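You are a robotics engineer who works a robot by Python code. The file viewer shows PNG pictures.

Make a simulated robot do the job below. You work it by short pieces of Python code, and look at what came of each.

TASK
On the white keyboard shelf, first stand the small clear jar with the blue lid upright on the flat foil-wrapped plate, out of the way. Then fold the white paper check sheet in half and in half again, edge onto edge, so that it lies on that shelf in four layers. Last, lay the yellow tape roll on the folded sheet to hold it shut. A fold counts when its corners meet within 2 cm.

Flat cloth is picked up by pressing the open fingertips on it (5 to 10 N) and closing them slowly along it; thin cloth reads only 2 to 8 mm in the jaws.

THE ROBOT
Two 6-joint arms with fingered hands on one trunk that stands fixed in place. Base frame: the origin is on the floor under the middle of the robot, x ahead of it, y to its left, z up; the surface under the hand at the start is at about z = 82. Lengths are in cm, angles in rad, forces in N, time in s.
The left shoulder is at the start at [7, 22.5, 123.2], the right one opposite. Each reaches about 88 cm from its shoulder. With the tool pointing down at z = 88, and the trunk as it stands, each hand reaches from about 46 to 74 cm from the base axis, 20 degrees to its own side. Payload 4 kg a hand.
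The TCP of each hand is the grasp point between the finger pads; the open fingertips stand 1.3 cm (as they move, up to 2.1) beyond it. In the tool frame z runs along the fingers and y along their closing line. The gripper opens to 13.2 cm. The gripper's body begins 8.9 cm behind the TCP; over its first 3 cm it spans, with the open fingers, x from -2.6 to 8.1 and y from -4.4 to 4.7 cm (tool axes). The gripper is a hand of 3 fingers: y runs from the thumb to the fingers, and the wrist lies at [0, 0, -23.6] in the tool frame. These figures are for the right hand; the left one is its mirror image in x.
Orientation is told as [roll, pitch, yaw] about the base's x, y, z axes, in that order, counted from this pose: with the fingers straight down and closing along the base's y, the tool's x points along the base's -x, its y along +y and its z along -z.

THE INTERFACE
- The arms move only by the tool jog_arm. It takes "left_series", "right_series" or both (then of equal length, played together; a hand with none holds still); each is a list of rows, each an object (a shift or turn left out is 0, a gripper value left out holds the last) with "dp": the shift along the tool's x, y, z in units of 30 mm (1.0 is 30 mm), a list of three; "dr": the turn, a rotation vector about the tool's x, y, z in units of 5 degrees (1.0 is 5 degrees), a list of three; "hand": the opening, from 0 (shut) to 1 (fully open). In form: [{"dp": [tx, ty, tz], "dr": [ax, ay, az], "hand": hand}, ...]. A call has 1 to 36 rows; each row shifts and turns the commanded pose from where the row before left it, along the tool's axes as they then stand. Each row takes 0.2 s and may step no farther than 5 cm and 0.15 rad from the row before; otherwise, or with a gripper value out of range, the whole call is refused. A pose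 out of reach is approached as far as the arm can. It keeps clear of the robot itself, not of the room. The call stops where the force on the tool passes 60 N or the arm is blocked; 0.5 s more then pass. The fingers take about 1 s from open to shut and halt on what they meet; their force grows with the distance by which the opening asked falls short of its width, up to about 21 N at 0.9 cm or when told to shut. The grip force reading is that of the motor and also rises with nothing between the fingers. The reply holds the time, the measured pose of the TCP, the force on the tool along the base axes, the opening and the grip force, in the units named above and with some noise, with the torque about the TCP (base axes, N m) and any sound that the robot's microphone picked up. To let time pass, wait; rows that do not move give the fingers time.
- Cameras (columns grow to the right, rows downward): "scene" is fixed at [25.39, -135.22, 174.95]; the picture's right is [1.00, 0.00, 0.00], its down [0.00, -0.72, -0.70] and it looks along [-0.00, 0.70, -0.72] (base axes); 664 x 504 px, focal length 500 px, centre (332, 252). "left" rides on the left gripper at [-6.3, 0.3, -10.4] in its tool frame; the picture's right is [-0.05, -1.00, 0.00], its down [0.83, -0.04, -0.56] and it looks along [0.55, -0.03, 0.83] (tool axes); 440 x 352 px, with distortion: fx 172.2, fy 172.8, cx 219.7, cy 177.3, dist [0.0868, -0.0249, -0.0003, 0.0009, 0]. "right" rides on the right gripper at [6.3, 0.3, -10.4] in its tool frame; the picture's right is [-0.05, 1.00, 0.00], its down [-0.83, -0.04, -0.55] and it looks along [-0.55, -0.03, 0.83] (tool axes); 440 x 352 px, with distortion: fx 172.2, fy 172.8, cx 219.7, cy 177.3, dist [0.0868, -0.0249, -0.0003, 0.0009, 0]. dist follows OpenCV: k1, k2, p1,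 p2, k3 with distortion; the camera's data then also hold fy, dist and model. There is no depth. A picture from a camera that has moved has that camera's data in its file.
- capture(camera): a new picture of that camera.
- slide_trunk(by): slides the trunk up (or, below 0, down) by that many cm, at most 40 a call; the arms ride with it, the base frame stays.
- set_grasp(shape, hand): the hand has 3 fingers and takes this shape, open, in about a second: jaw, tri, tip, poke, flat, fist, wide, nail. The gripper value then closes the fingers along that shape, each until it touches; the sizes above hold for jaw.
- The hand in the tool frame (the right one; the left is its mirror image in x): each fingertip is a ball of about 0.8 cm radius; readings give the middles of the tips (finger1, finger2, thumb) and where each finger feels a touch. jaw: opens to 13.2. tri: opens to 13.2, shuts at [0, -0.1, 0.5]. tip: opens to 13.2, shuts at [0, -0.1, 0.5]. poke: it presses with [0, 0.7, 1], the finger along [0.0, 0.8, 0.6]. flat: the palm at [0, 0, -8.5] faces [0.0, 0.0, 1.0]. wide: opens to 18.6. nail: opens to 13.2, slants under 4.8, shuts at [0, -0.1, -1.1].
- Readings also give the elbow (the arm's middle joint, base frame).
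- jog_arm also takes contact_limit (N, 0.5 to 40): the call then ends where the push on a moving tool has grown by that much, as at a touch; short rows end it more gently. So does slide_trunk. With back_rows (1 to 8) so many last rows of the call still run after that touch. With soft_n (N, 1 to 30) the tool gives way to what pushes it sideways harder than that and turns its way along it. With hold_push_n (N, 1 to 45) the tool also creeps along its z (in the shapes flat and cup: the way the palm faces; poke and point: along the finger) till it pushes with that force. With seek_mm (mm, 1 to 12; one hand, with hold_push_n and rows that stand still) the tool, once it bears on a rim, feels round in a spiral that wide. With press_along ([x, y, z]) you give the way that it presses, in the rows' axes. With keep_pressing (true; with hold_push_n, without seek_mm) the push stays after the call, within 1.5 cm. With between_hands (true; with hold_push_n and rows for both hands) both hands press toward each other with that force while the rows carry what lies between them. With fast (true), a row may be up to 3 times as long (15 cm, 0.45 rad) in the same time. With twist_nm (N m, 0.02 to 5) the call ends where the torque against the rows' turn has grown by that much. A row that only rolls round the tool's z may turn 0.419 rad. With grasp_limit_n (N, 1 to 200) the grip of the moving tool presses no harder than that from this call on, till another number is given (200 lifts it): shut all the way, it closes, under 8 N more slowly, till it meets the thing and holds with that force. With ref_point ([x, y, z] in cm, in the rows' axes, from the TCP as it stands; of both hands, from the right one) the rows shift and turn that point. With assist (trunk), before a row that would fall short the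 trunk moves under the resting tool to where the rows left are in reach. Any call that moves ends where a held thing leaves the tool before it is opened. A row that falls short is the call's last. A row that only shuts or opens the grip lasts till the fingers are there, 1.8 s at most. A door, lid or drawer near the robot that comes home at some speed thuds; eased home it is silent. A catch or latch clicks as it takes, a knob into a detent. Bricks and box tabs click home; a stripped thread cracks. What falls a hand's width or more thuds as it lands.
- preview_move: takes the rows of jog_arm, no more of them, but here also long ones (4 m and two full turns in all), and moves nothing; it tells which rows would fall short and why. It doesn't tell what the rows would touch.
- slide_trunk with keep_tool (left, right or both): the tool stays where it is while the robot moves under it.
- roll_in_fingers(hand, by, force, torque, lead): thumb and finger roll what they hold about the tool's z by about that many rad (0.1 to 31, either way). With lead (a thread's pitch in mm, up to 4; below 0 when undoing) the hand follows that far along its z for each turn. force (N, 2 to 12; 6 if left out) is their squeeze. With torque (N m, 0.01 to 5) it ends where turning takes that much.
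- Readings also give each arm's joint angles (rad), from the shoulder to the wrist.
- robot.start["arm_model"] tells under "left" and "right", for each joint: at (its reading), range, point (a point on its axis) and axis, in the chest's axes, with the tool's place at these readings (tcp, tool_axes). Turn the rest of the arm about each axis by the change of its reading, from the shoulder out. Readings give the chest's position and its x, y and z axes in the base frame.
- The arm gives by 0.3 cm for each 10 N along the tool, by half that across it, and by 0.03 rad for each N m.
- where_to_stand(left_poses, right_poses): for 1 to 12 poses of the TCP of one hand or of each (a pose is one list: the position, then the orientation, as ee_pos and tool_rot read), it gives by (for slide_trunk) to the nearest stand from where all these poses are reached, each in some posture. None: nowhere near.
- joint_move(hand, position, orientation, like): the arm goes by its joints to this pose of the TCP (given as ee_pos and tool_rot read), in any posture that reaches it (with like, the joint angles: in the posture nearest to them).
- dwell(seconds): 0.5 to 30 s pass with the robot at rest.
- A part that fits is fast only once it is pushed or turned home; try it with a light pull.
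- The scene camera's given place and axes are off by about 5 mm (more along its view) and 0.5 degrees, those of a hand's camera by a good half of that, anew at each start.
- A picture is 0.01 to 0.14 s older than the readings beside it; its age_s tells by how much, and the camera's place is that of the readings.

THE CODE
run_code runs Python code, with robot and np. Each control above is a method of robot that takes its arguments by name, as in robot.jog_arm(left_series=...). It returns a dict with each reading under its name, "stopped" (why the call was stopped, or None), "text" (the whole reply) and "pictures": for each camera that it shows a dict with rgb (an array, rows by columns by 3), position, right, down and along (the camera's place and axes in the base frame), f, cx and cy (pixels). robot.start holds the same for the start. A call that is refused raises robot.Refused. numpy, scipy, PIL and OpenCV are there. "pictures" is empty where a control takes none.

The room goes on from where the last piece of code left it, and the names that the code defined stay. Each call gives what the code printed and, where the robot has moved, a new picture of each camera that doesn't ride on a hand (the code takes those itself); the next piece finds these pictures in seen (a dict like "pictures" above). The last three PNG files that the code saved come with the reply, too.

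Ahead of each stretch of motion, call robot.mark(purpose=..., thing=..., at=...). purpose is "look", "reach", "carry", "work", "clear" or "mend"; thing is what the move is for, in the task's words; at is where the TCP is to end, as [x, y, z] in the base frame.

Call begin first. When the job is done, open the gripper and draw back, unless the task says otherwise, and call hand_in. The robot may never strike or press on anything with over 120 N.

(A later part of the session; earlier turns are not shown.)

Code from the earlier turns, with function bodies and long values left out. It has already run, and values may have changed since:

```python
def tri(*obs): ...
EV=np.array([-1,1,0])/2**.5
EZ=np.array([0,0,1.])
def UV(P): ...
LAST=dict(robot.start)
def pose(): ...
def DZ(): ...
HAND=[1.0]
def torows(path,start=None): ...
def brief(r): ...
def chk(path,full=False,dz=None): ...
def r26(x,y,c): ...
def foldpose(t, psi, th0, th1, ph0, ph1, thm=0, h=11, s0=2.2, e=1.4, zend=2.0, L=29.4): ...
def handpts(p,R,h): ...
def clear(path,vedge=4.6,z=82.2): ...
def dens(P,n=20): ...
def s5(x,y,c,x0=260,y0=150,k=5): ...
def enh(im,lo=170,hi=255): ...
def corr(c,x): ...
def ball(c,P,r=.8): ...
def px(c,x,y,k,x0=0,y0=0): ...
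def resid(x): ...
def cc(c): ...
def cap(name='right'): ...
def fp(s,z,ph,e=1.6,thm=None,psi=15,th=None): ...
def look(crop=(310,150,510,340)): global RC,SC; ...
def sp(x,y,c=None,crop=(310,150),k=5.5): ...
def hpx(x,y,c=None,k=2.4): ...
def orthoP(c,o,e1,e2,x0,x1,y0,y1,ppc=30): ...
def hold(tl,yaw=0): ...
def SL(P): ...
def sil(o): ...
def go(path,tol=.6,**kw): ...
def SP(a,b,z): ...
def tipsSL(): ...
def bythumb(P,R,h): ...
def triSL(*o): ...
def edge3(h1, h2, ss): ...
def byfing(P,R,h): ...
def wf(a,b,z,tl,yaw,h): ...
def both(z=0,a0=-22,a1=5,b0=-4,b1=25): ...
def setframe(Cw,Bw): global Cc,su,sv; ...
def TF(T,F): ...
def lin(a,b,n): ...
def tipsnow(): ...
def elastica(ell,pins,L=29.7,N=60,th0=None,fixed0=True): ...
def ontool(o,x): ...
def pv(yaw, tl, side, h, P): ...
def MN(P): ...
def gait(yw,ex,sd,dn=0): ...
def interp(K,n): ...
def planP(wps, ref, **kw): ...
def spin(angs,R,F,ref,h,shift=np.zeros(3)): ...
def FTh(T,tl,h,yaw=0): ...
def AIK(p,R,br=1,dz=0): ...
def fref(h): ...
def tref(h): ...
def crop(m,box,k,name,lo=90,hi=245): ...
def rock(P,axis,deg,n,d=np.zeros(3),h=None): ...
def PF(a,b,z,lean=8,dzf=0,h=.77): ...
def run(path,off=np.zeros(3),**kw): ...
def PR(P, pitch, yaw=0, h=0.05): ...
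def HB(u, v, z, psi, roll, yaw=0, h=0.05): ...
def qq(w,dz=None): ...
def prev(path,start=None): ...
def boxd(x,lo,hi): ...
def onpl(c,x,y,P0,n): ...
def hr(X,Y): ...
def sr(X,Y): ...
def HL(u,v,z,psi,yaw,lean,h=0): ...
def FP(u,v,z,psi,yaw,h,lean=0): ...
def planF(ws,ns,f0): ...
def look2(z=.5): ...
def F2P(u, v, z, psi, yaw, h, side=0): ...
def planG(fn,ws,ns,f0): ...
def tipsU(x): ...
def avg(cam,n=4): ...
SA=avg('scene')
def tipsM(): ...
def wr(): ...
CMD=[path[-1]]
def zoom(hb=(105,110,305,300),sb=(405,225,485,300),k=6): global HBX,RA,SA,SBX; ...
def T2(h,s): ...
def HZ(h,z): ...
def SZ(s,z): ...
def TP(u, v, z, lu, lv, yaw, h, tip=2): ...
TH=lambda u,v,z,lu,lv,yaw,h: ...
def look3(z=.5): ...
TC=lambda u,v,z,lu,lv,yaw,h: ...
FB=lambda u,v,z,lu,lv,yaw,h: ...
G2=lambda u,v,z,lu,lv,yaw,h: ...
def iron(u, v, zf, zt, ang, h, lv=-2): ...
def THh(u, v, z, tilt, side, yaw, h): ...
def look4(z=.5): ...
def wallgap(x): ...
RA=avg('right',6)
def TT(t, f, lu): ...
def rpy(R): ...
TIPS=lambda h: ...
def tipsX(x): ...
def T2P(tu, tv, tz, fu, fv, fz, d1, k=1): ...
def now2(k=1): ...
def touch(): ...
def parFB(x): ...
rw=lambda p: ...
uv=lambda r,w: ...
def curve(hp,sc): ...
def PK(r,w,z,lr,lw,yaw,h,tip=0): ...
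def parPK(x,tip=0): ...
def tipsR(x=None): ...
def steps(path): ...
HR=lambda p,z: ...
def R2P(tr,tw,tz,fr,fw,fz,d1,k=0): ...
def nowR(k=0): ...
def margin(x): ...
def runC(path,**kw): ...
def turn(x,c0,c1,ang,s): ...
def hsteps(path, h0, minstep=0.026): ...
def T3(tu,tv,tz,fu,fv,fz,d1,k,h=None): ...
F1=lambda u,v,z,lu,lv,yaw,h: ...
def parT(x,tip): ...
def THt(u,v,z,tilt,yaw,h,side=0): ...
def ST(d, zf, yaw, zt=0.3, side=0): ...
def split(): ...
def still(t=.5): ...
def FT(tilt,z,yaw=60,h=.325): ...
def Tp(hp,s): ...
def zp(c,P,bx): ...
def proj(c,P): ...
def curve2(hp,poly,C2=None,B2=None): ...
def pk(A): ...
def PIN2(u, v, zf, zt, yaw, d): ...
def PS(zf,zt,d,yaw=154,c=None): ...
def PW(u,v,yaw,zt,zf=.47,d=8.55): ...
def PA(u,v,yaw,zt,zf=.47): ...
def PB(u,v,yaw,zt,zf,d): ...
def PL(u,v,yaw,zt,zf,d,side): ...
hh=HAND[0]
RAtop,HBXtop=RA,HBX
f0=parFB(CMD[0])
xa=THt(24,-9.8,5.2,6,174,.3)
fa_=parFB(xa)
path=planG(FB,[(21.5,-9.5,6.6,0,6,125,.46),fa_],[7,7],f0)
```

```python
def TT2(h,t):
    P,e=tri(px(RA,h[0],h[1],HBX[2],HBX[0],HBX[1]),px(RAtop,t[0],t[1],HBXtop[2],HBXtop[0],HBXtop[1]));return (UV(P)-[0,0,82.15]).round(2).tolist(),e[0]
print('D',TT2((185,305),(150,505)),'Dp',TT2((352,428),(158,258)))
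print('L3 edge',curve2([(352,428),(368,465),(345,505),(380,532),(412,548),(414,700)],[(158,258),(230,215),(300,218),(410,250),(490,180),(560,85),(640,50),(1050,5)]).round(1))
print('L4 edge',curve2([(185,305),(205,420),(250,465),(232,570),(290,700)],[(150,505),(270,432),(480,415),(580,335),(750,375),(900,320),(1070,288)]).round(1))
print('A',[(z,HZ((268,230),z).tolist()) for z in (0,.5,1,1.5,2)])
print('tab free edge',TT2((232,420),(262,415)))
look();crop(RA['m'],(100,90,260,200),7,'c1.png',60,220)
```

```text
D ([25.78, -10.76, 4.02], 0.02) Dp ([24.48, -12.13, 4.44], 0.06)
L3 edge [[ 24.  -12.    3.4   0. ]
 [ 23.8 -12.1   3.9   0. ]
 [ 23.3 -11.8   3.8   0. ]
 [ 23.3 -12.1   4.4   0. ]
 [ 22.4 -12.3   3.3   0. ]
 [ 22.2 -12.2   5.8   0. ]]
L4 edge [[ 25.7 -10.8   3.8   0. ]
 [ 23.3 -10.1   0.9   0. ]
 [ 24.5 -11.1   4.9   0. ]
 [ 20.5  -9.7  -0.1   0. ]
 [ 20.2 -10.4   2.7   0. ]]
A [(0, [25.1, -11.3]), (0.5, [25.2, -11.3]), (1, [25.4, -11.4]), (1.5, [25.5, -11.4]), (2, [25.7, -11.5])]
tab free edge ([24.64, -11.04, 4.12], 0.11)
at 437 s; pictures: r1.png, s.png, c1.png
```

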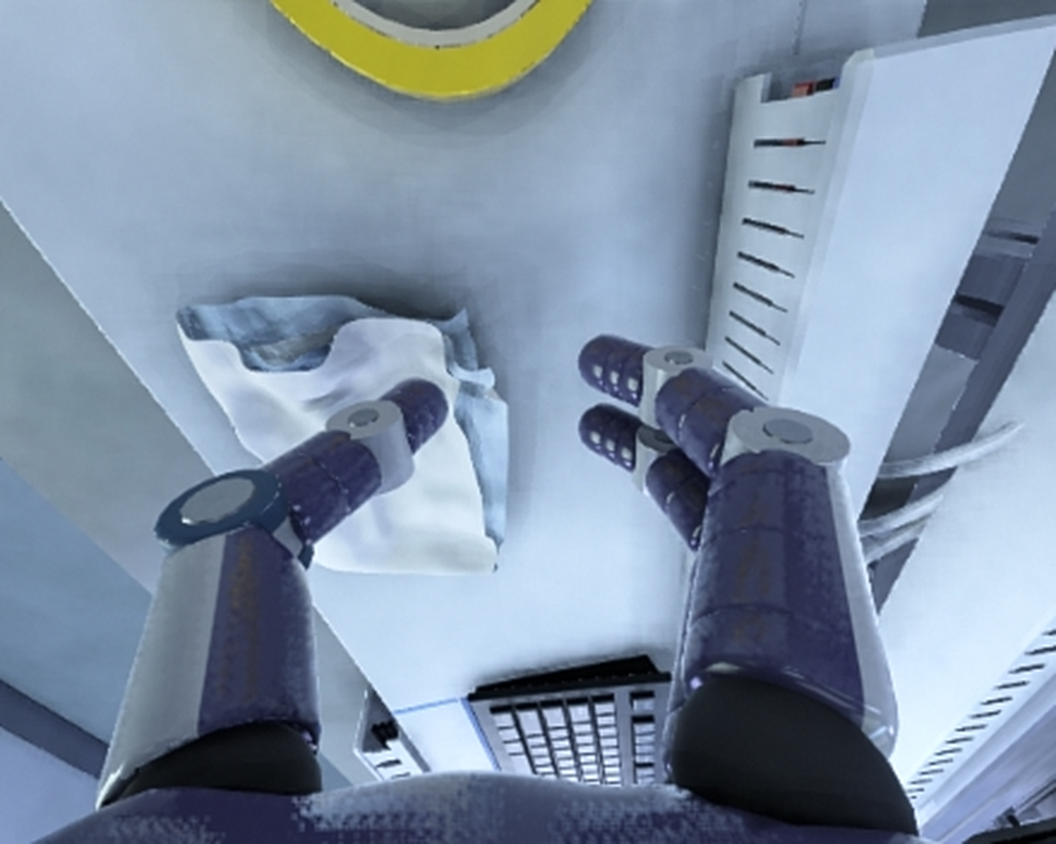

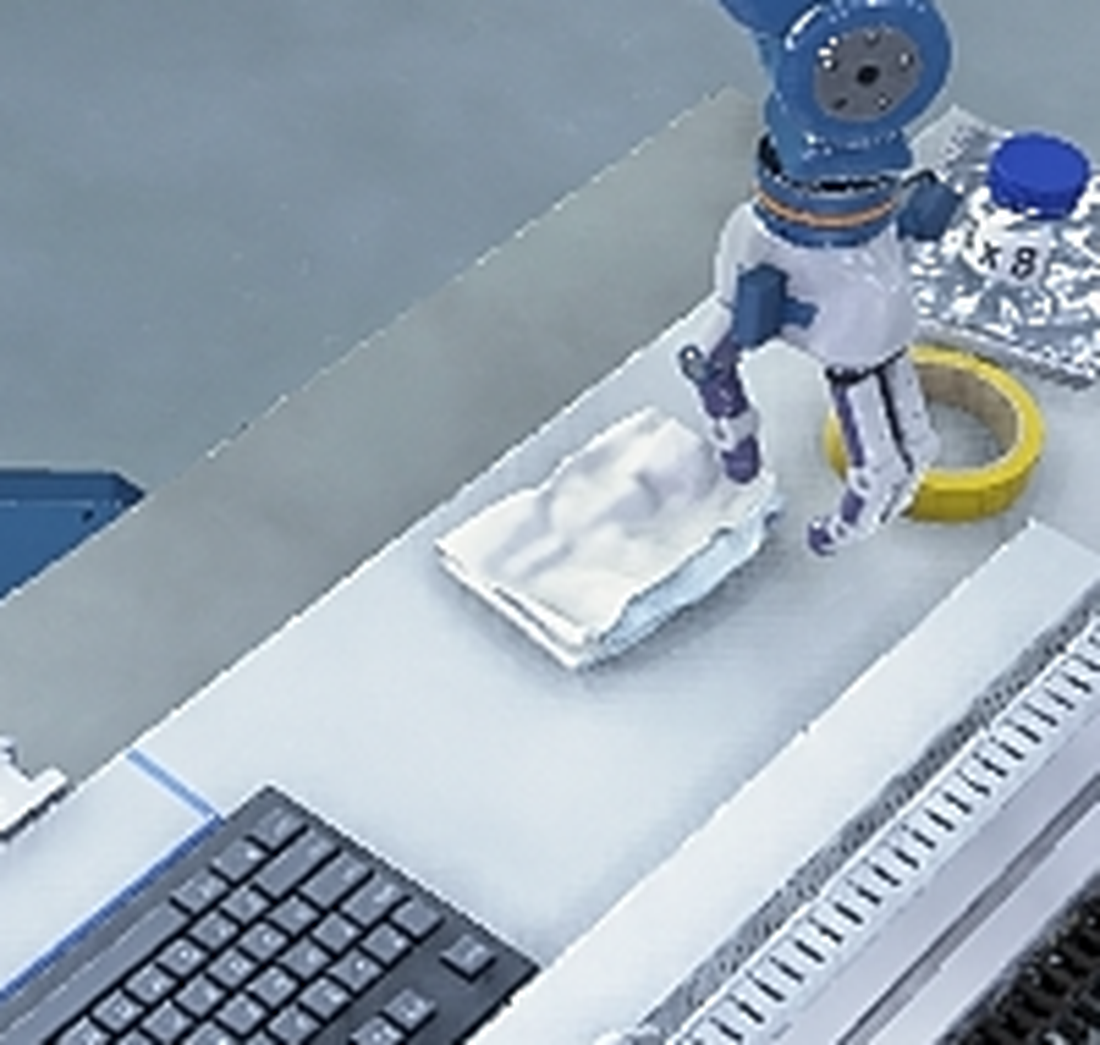

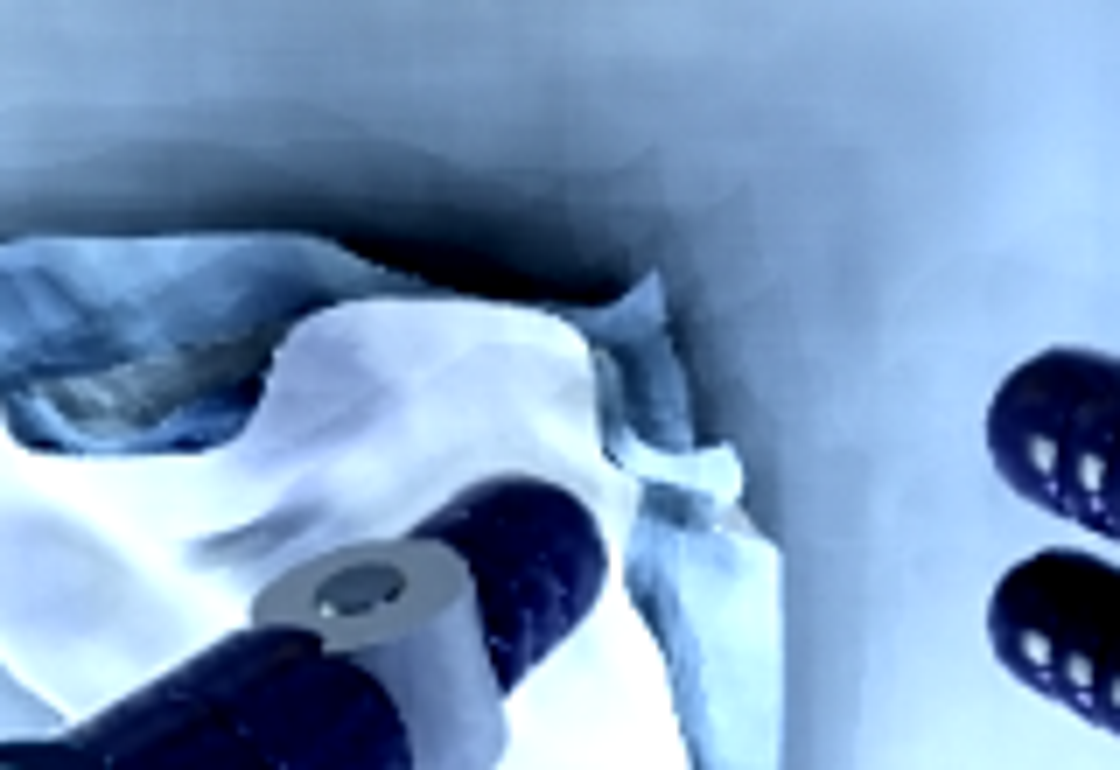

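```python
f0=(24,-9.8,5.2,6,174,.3)
path=planG(THt,[(24.05,-10.8,5.1,6,174,.3),(24.15,-11.1,3.6,6,174,.3),(24.25,-11.35,2.2,6,174,.3)],[3,4,4],f0)
robot.mark(purpose='work',thing='white paper check sheet (press the corner down)',at=list(path[-1][0]))
r=runC(path)
zoom((140,100,270,200),(410,226,470,276),8)
crop(RA['m'],(140,100,270,200),8,'c1.png',80,235);print(UV(np.array(RA['position']))-[0,0,82.15])
```

```text
t 439.2 stop None w 3.95 gf 0.1 q [2.089, 0.574, 0.0, 1.381, 2.581, 0.592, -2.318]
[[24.85, -17.06, 2.72], [22.52, -16.9, 2.64], [24.31, -11.44, 2.16]] ('F uvz', array([ 0.3,  0.6, -0.6]), 'M uvz', array([-0.02,  0.01,  0.  ])) mean None touch None
[ 30.53 -14.72  13.53]
at 439 s; pictures: scene, c2.png, c1.png
```

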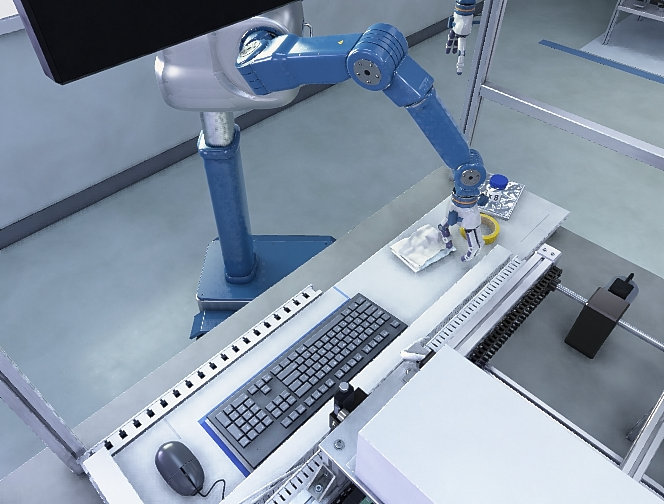

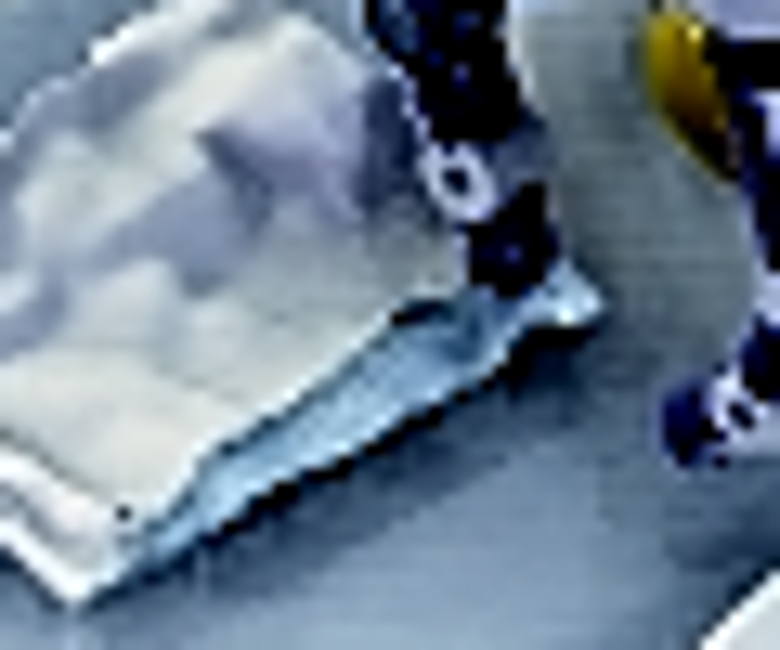

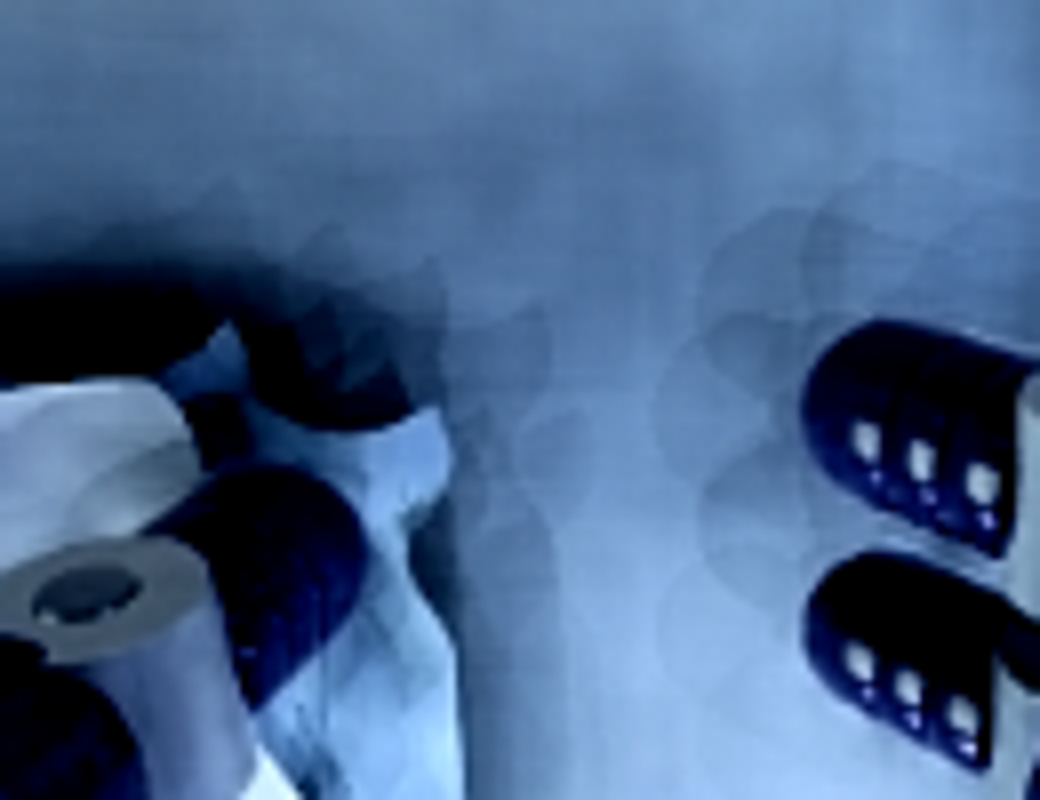

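```python
for n,h in [('D',(165,385)),('Dp',(437,407)),('A',(230,320)),('notch',(402,530)),('L3e',(458,650)),('L4e',(200,465)),('L4e2',(255,745))]: print(n,[HZ(h,z).tolist() for z in (.2,1,1.5,2,3)])
print(T2((437,407),(605,305)),T2((458,650),(505,365)))
```

```text
D [[25.4, -10.4], [25.7, -10.7], [25.9, -10.8], [26.1, -11.0], [26.5, -11.3]]
Dp [[24.6, -13.0], [25.0, -13.1], [25.2, -13.2], [25.4, -13.2], [25.9, -13.3]]
A [[25.9, -11.2], [26.2, -11.5], [26.4, -11.6], [26.5, -11.7], [26.9, -12.0]]
notch [[23.3, -12.3], [23.7, -12.4], [24.0, -12.5], [24.3, -12.6], [24.8, -12.8]]
L3e [[21.6, -12.5], [22.1, -12.6], [22.5, -12.7], [22.8, -12.8], [23.5, -13.0]]
L4e [[24.5, -10.4], [24.8, -10.7], [25.1, -10.9], [25.3, -11.0], [25.7, -11.3]]
L4e2 [[20.8, -9.9], [21.4, -10.2], [21.8, -10.3], [22.1, -10.5], [22.8, -10.9]]
(array([ 25.1, -13. ,   1.3]), 0.09) (array([ 22.3, -12.6,   1.3]), 0.07)
at 439 s; pictures: none, as the robot has not moved
```

```python
PIN=[24.3,-11.45]
path=[THt(24.25+.05*k/5,-11.35-.1*k/5,z,6,174,.3) for k,z in enumerate((1.8,1.4,1.05,.8,.6,.5))]
path+=[ST(d,zf,174,.5) for d,zf in ((4.9,.95),(4.2,.9),(3.5,.9))];path+=[path[-1]]*2
print([round(x[2],3) for x in path],min(margin(x)[0] for x in path),min(wallgap(x) for x in path))
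robot.mark(purpose='work',thing='white paper check sheet (turn the overhanging strip up)',at=list(path[-1][0]))
r=runC(path,grasp_limit_n=3);print(split())
zoom((150,100,280,200),(410,226,470,276),8)
crop(RA['m'],(150,100,280,200),8,'c1.png',70,225);print(UV(np.array(RA['position']))-[0,0,82.15])
```

```text
[0.3, 0.3, 0.3, 0.3, 0.3, 0.3, np.float64(0.242), np.float64(0.189), np.float64(0.137), np.float64(0.137), np.float64(0.137)] 0.24 1.35
t 441.9 stop None w 2.69 gf 3.1 q [2.082, 0.565, 0.0, 1.449, 2.475, 0.499, -2.199]
[[25.11, -15.28, 1.13], [22.7, -15.14, 1.02], [24.34, -11.38, 0.87]] ('F uvz', array([-0.3,  1. ,  4.8]), 'M uvz', array([0.07, 0.01, 0.04])) mean [-0.22, -0.75, 5.01] touch [-, -, [-0.31, -1.98, 1.31]]
fingers 0.3 thumb 4.7
[ 30.64 -13.13  12.25]
at 442 s; pictures: scene, c2.png, c1.png
```

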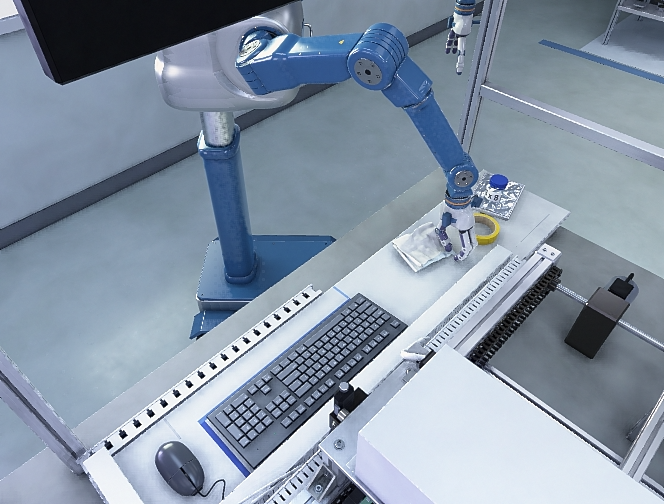

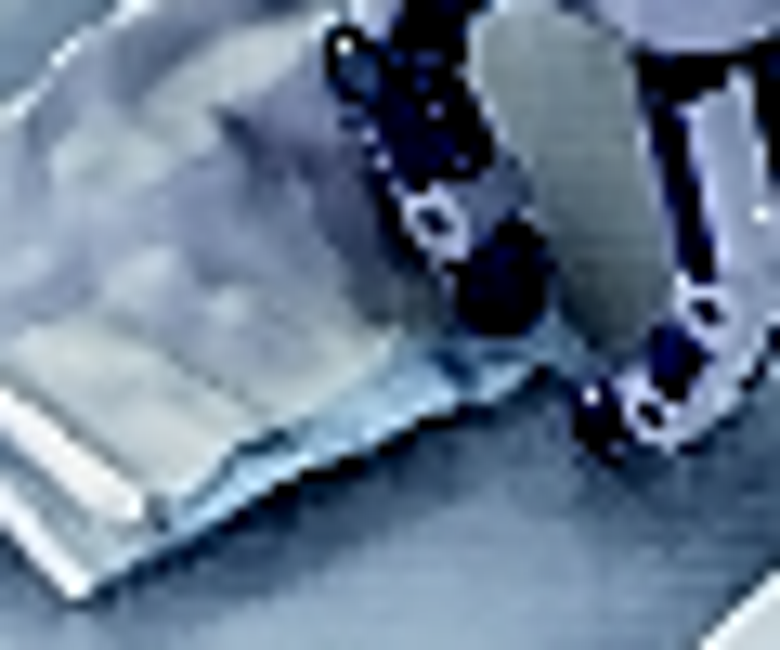

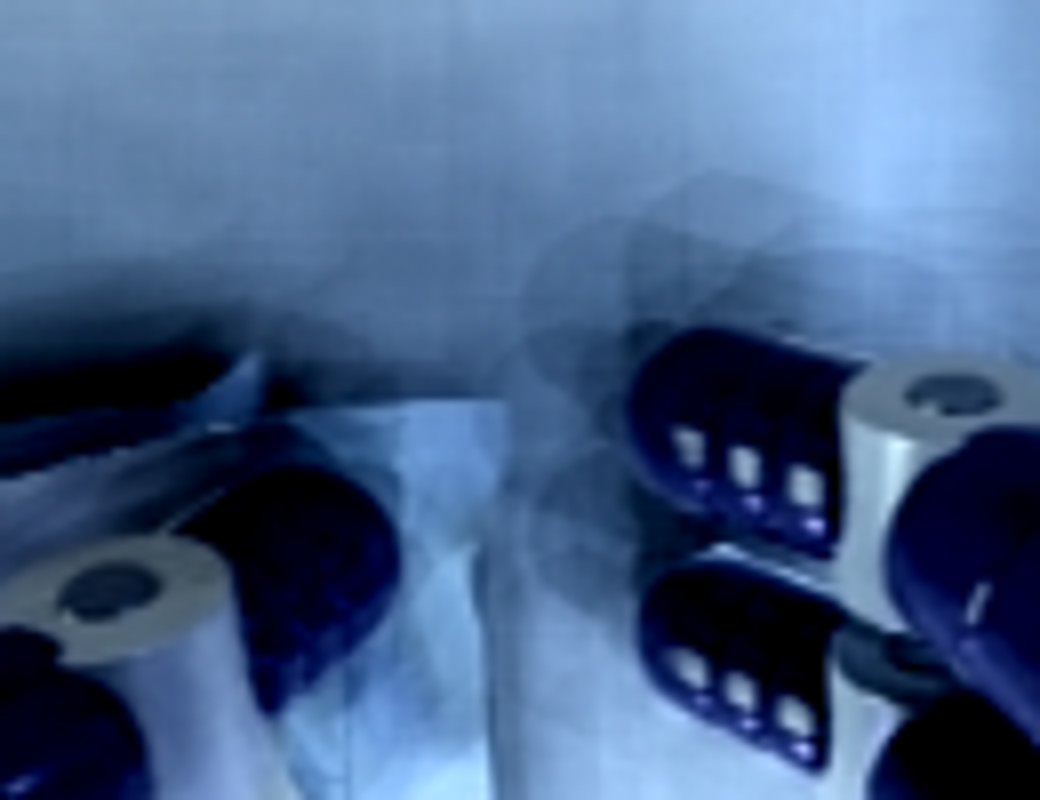

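```python
for n,h in [('D',(235,428)),('Dp',(505,400)),('A',(260,350)),('notch',(472,555)),('L3e',(490,720))]: print(n,[HZ(h,z).tolist() for z in (0,.5,1,1.5,2)])
print(curve([(505,400),(500,480),(472,555),(490,720),(492,795)],[(600,355),(545,365),(490,405),(445,410),(300,480),(200,540),(85,600)]))
look4(.5)
```

```text
D [[25.3, -10.9], [25.5, -11.0], [25.7, -11.1], [26.0, -11.2], [26.2, -11.2]]
Dp [[25.0, -13.4], [25.3, -13.4], [25.5, -13.4], [25.7, -13.4], [26.0, -13.4]]
A [[26.0, -11.3], [26.2, -11.4], [26.4, -11.5], [26.6, -11.5], [26.8, -11.6]]
notch [[23.4, -12.8], [23.7, -12.8], [24.0, -12.8], [24.3, -12.8], [24.6, -12.8]]
L3e [[21.3, -12.6], [21.7, -12.6], [22.1, -12.6], [22.5, -12.7], [22.8, -12.7]]
[([25.0, -13.3, 0.1], 0.14), ([24.5, -13.2, 0.5], 0.01), ([23.7, -12.8, 0.5], 0.01), ([21.8, -12.6, 0.6], 0.0), ([21.1, -12.5, 0.9], 0.0)]
at 442 s; pictures: r1.png, s.png, o1.png
```

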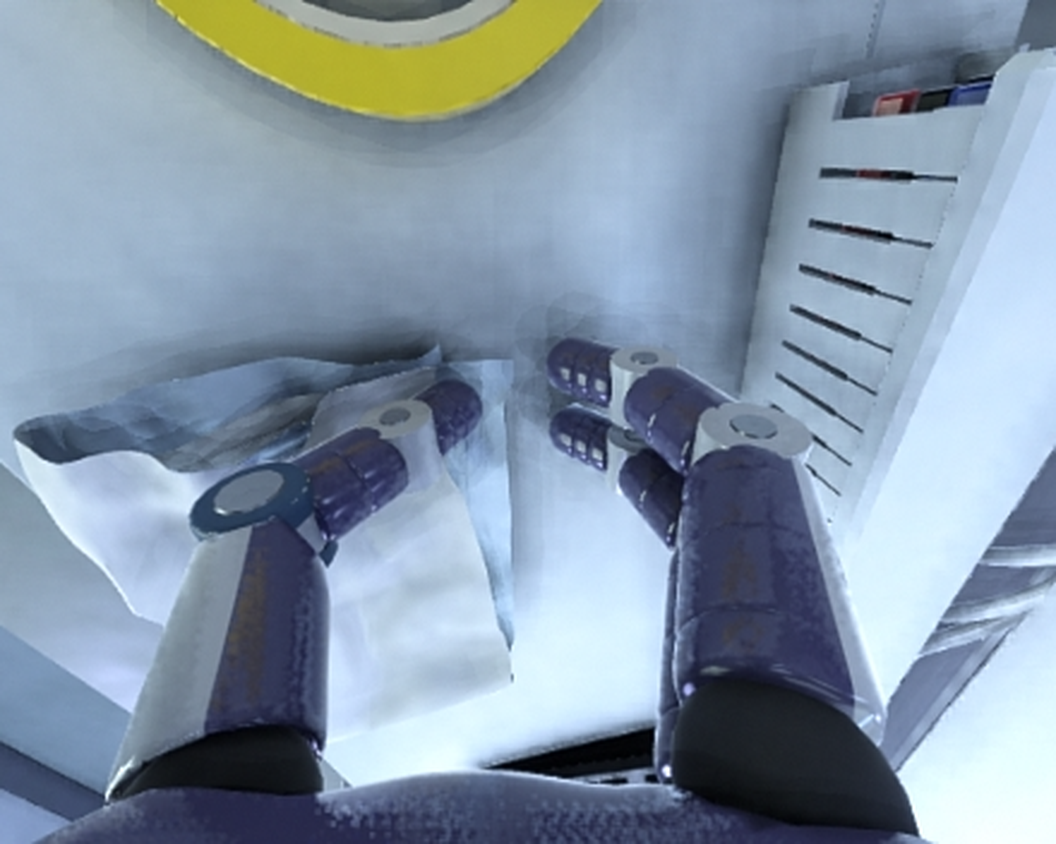

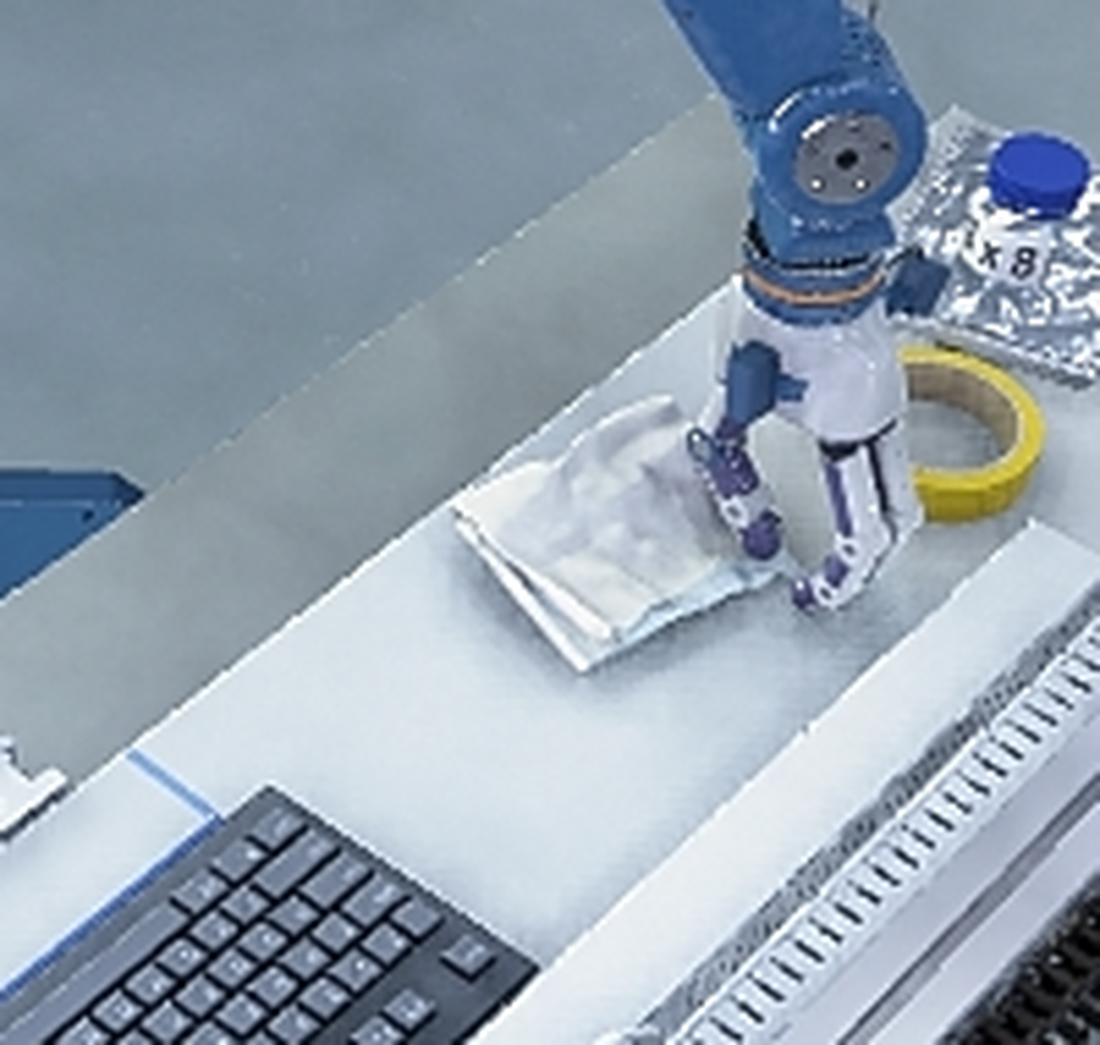

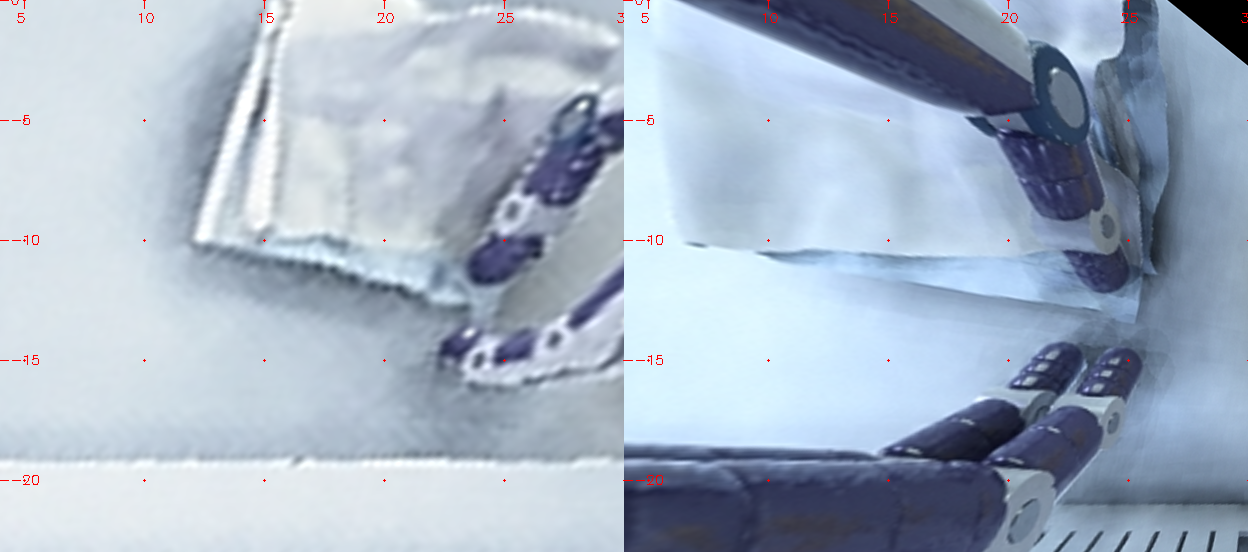

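```python
hh=HAND[0];ha=LAST['right_gripper_width']/13.2;print(hh,ha)
p0,R0,_=CMD[0]
path=[(p0+dz*EZ+dv*np.array([EV[0],EV[1],0]),R0,h) for dz,dv,h in [(.3,0,hh),(.7,0,hh),(1.2,.05,hh),(1.9,.2,.27),(2.7,.35,.3),(3.5,.55,.3),(4.3,.8,.3)]]
x=THt(23.8,-9.4,5.3,5,168,.3);f1_=parFB(x);f0=parFB(path[-1]);path+=planG(FB,[f1_],[3],f0)
print(steps(path),min(margin(x)[0] for x in path))
robot.mark(purpose='reach',thing='white paper check sheet (new pin beside the corner)',at=list(path[-1][0]))
r=runC(path)
zoom((140,100,270,200),(410,226,470,276),8)
crop(RA['m'],(140,100,270,200),8,'c1.png',80,235);print(UV(np.array(RA['position']))-[0,0,82.15])
```

```text
0.13657446899709907 0.2037878787878788
0.039 0.39
t 444.7 stop None w 3.76 gf 0.0 q [2.222, 0.62, 0.0, 1.508, 2.447, 0.632, -2.114]
[[23.77, -15.21, 5.45], [21.46, -14.68, 5.53], [23.74, -9.37, 5.12]] ('F uvz', array([-0.2, -0.2, -0.7]), 'M uvz', array([-0.02, -0.05,  0.01])) mean None touch None
[ 29.6  -13.38  16.54]
at 445 s; pictures: scene, c2.png, c1.png
```

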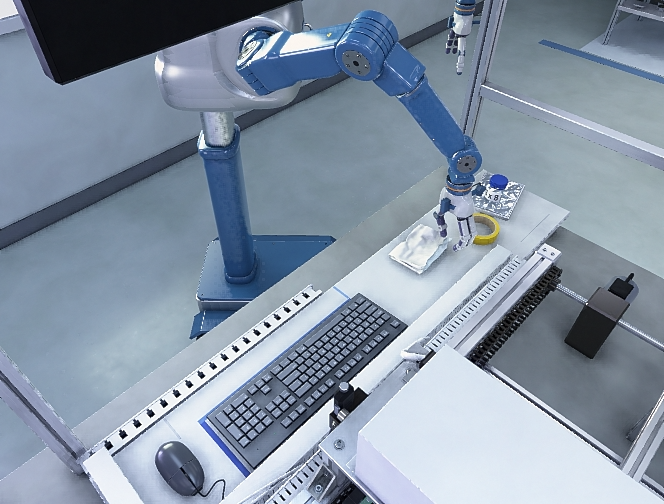

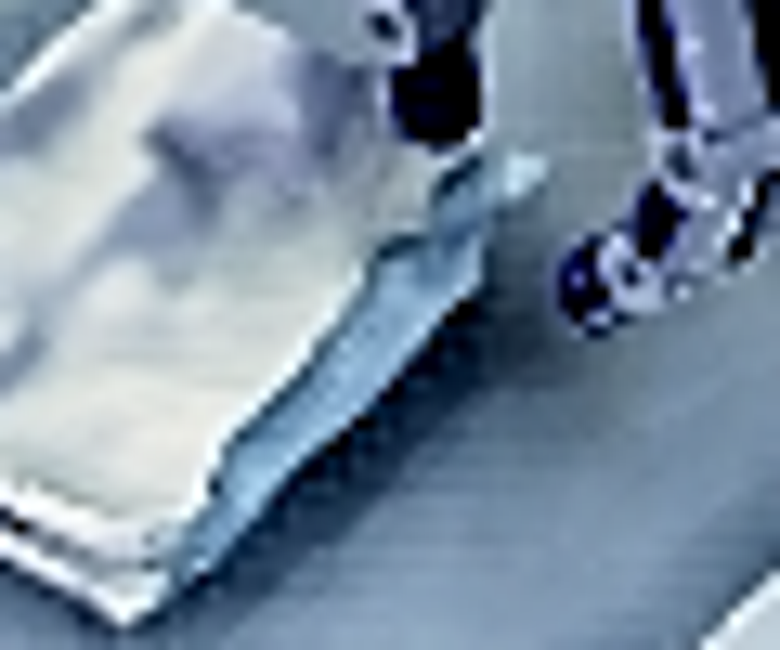

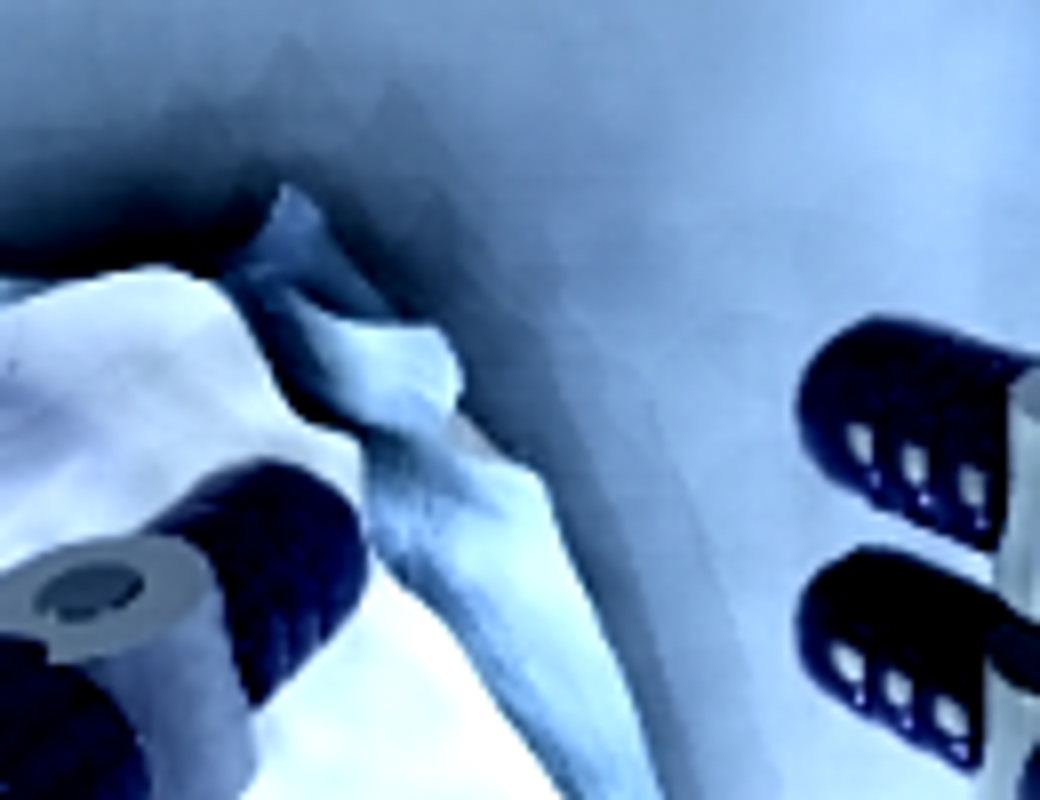

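```python
print('Dp',T2((435,325),(542,165)))
print('L3',curve([(435,325),(462,385),(540,480),(620,680),(662,795)],[(542,165),(520,195),(485,230),(478,290),(400,375),(300,470),(200,570)]))
print('L4',curve([(215,283),(290,405),(355,440),(430,610),(555,795)],[(480,150),(435,200),(420,232),(375,255),(350,310),(225,445),(210,490)]))
for n,h in [('D',(215,283)),('A',(290,183))]: print(n,[HZ(h,z).tolist() for z in (0,1,2,3,4,4.5)])
look4(2.5)
```

```text
Dp (array([ 25. , -11.1,   3.8]), 0.14)
L3 [([24.0, -10.8, 0.9], 0.01), ([23.2, -10.8, 0.9], 0.0), ([22.5, -11.5, 2.5], 0.02), ([21.7, -12.1, 5.6], 0.0), ([16.9, -11.7, 1.9], 0.0)]
L4 [([24.8, -8.2, -0.2], 0.0), ([23.6, -8.8, 1.0], 0.0), ([23.4, -9.6, 2.2], 0.06), ([21.1, -9.7, 2.3], 0.0), ([21.0, -11.2, 6.2], 0.0)]
D [[24.9, -8.3], [25.2, -8.6], [25.5, -8.9], [25.7, -9.2], [26.0, -9.5], [26.2, -9.7]]
A [[25.7, -9.6], [26.0, -9.9], [26.2, -10.1], [26.4, -10.3], [26.7, -10.5], [26.8, -10.6]]
at 445 s; pictures: r1.png, s.png, o1.png
```

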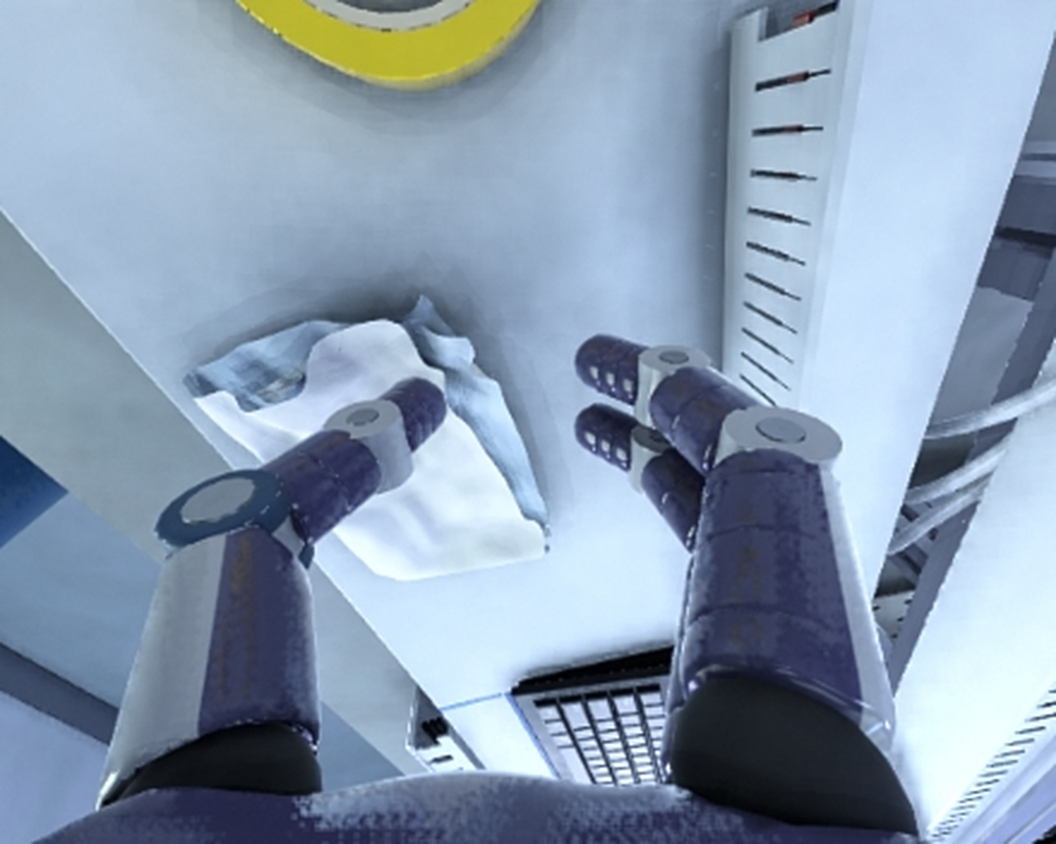

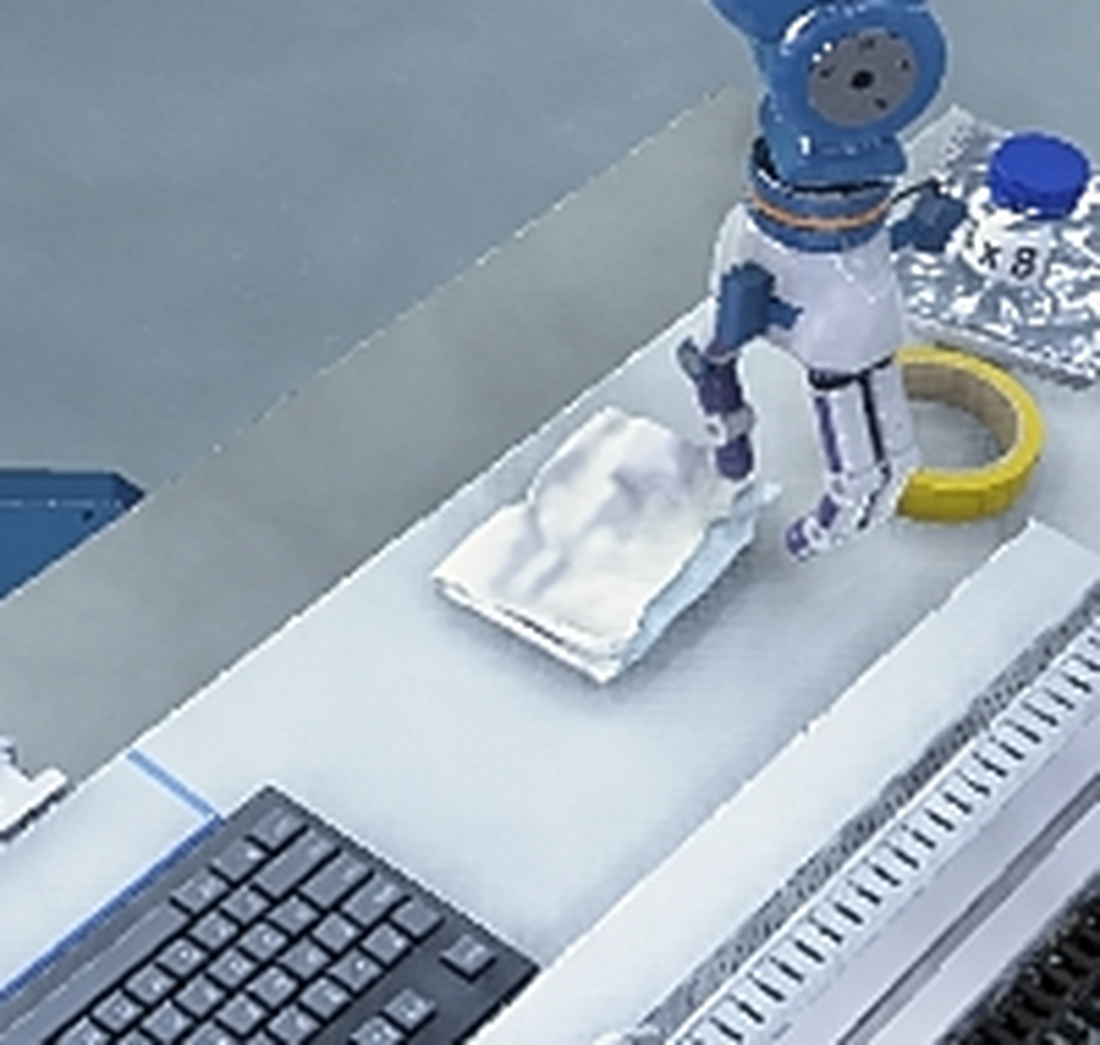

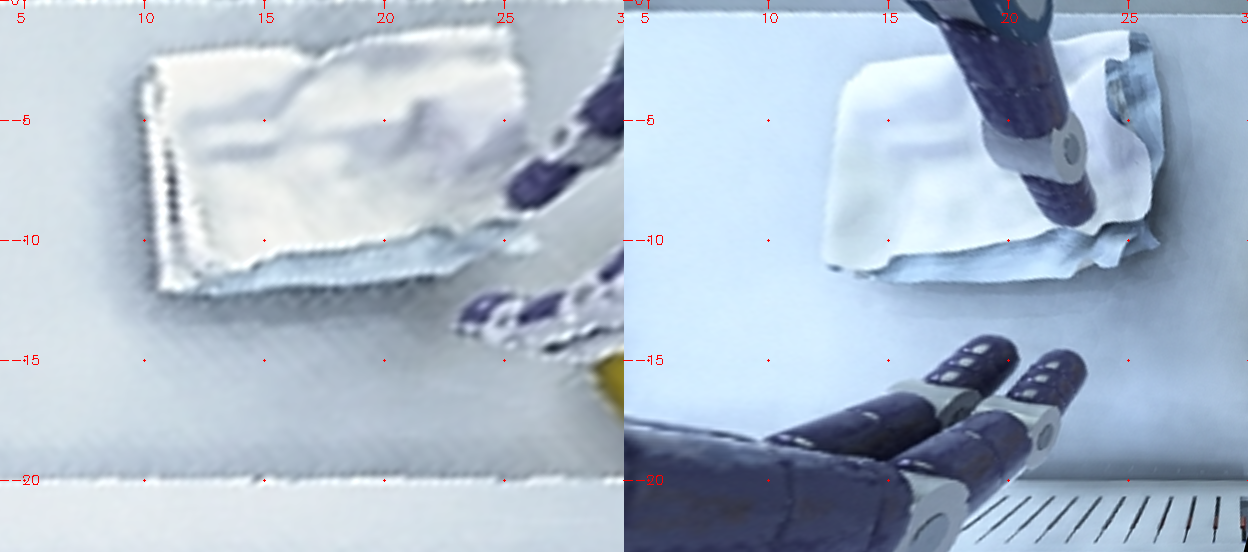

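```python
f0=(23.8,-9.4,5.3,5,168,.3)
path=planG(THt,[(23.7,-8.5,5.1,5,179,.3),(23.8,-8.8,3.4,5,179,.3),(23.92,-9.05,1.7,5,179,.3),(23.95,-9.1,.45,5.5,179,.3)],[3,4,4,5],f0);path+=[path[-1]]*2
print(steps(path),min(margin(x)[0] for x in path),tipsX(path[-1]).round(2))
robot.mark(purpose='work',thing='white paper check sheet (pin beside the corner)',at=list(path[-1][0]))
r=runC(path);print(split())
zoom((140,100,270,200),(410,226,470,276),8)
crop(RA['m'],(140,100,270,200),8,'c1.png',80,235);print(UV(np.array(RA['position']))-[0,0,82.15])
```

```text
0.09 0.32 [[ 25.07 -14.78   0.89]
 [ 22.63 -14.74   0.89]
 [ 23.95  -9.1    0.45]]
t 448.4 stop None w 3.9 gf 0.1 q [2.093, 0.581, 0.0, 1.456, 2.545, 0.529, -2.36]
[[25.06, -14.87, 1.26], [22.69, -14.78, 1.34], [24.0, -9.25, 0.96]] ('F uvz', array([-1.3,  1.1, 10.3]), 'M uvz', array([0.31, 0.01, 0.01])) mean [-1.88, -0.18, 10.09] touch None
fingers -0.2 thumb 10.3
[ 30.43 -11.92  12.37]
at 448 s; pictures: scene, c2.png, c1.png
```

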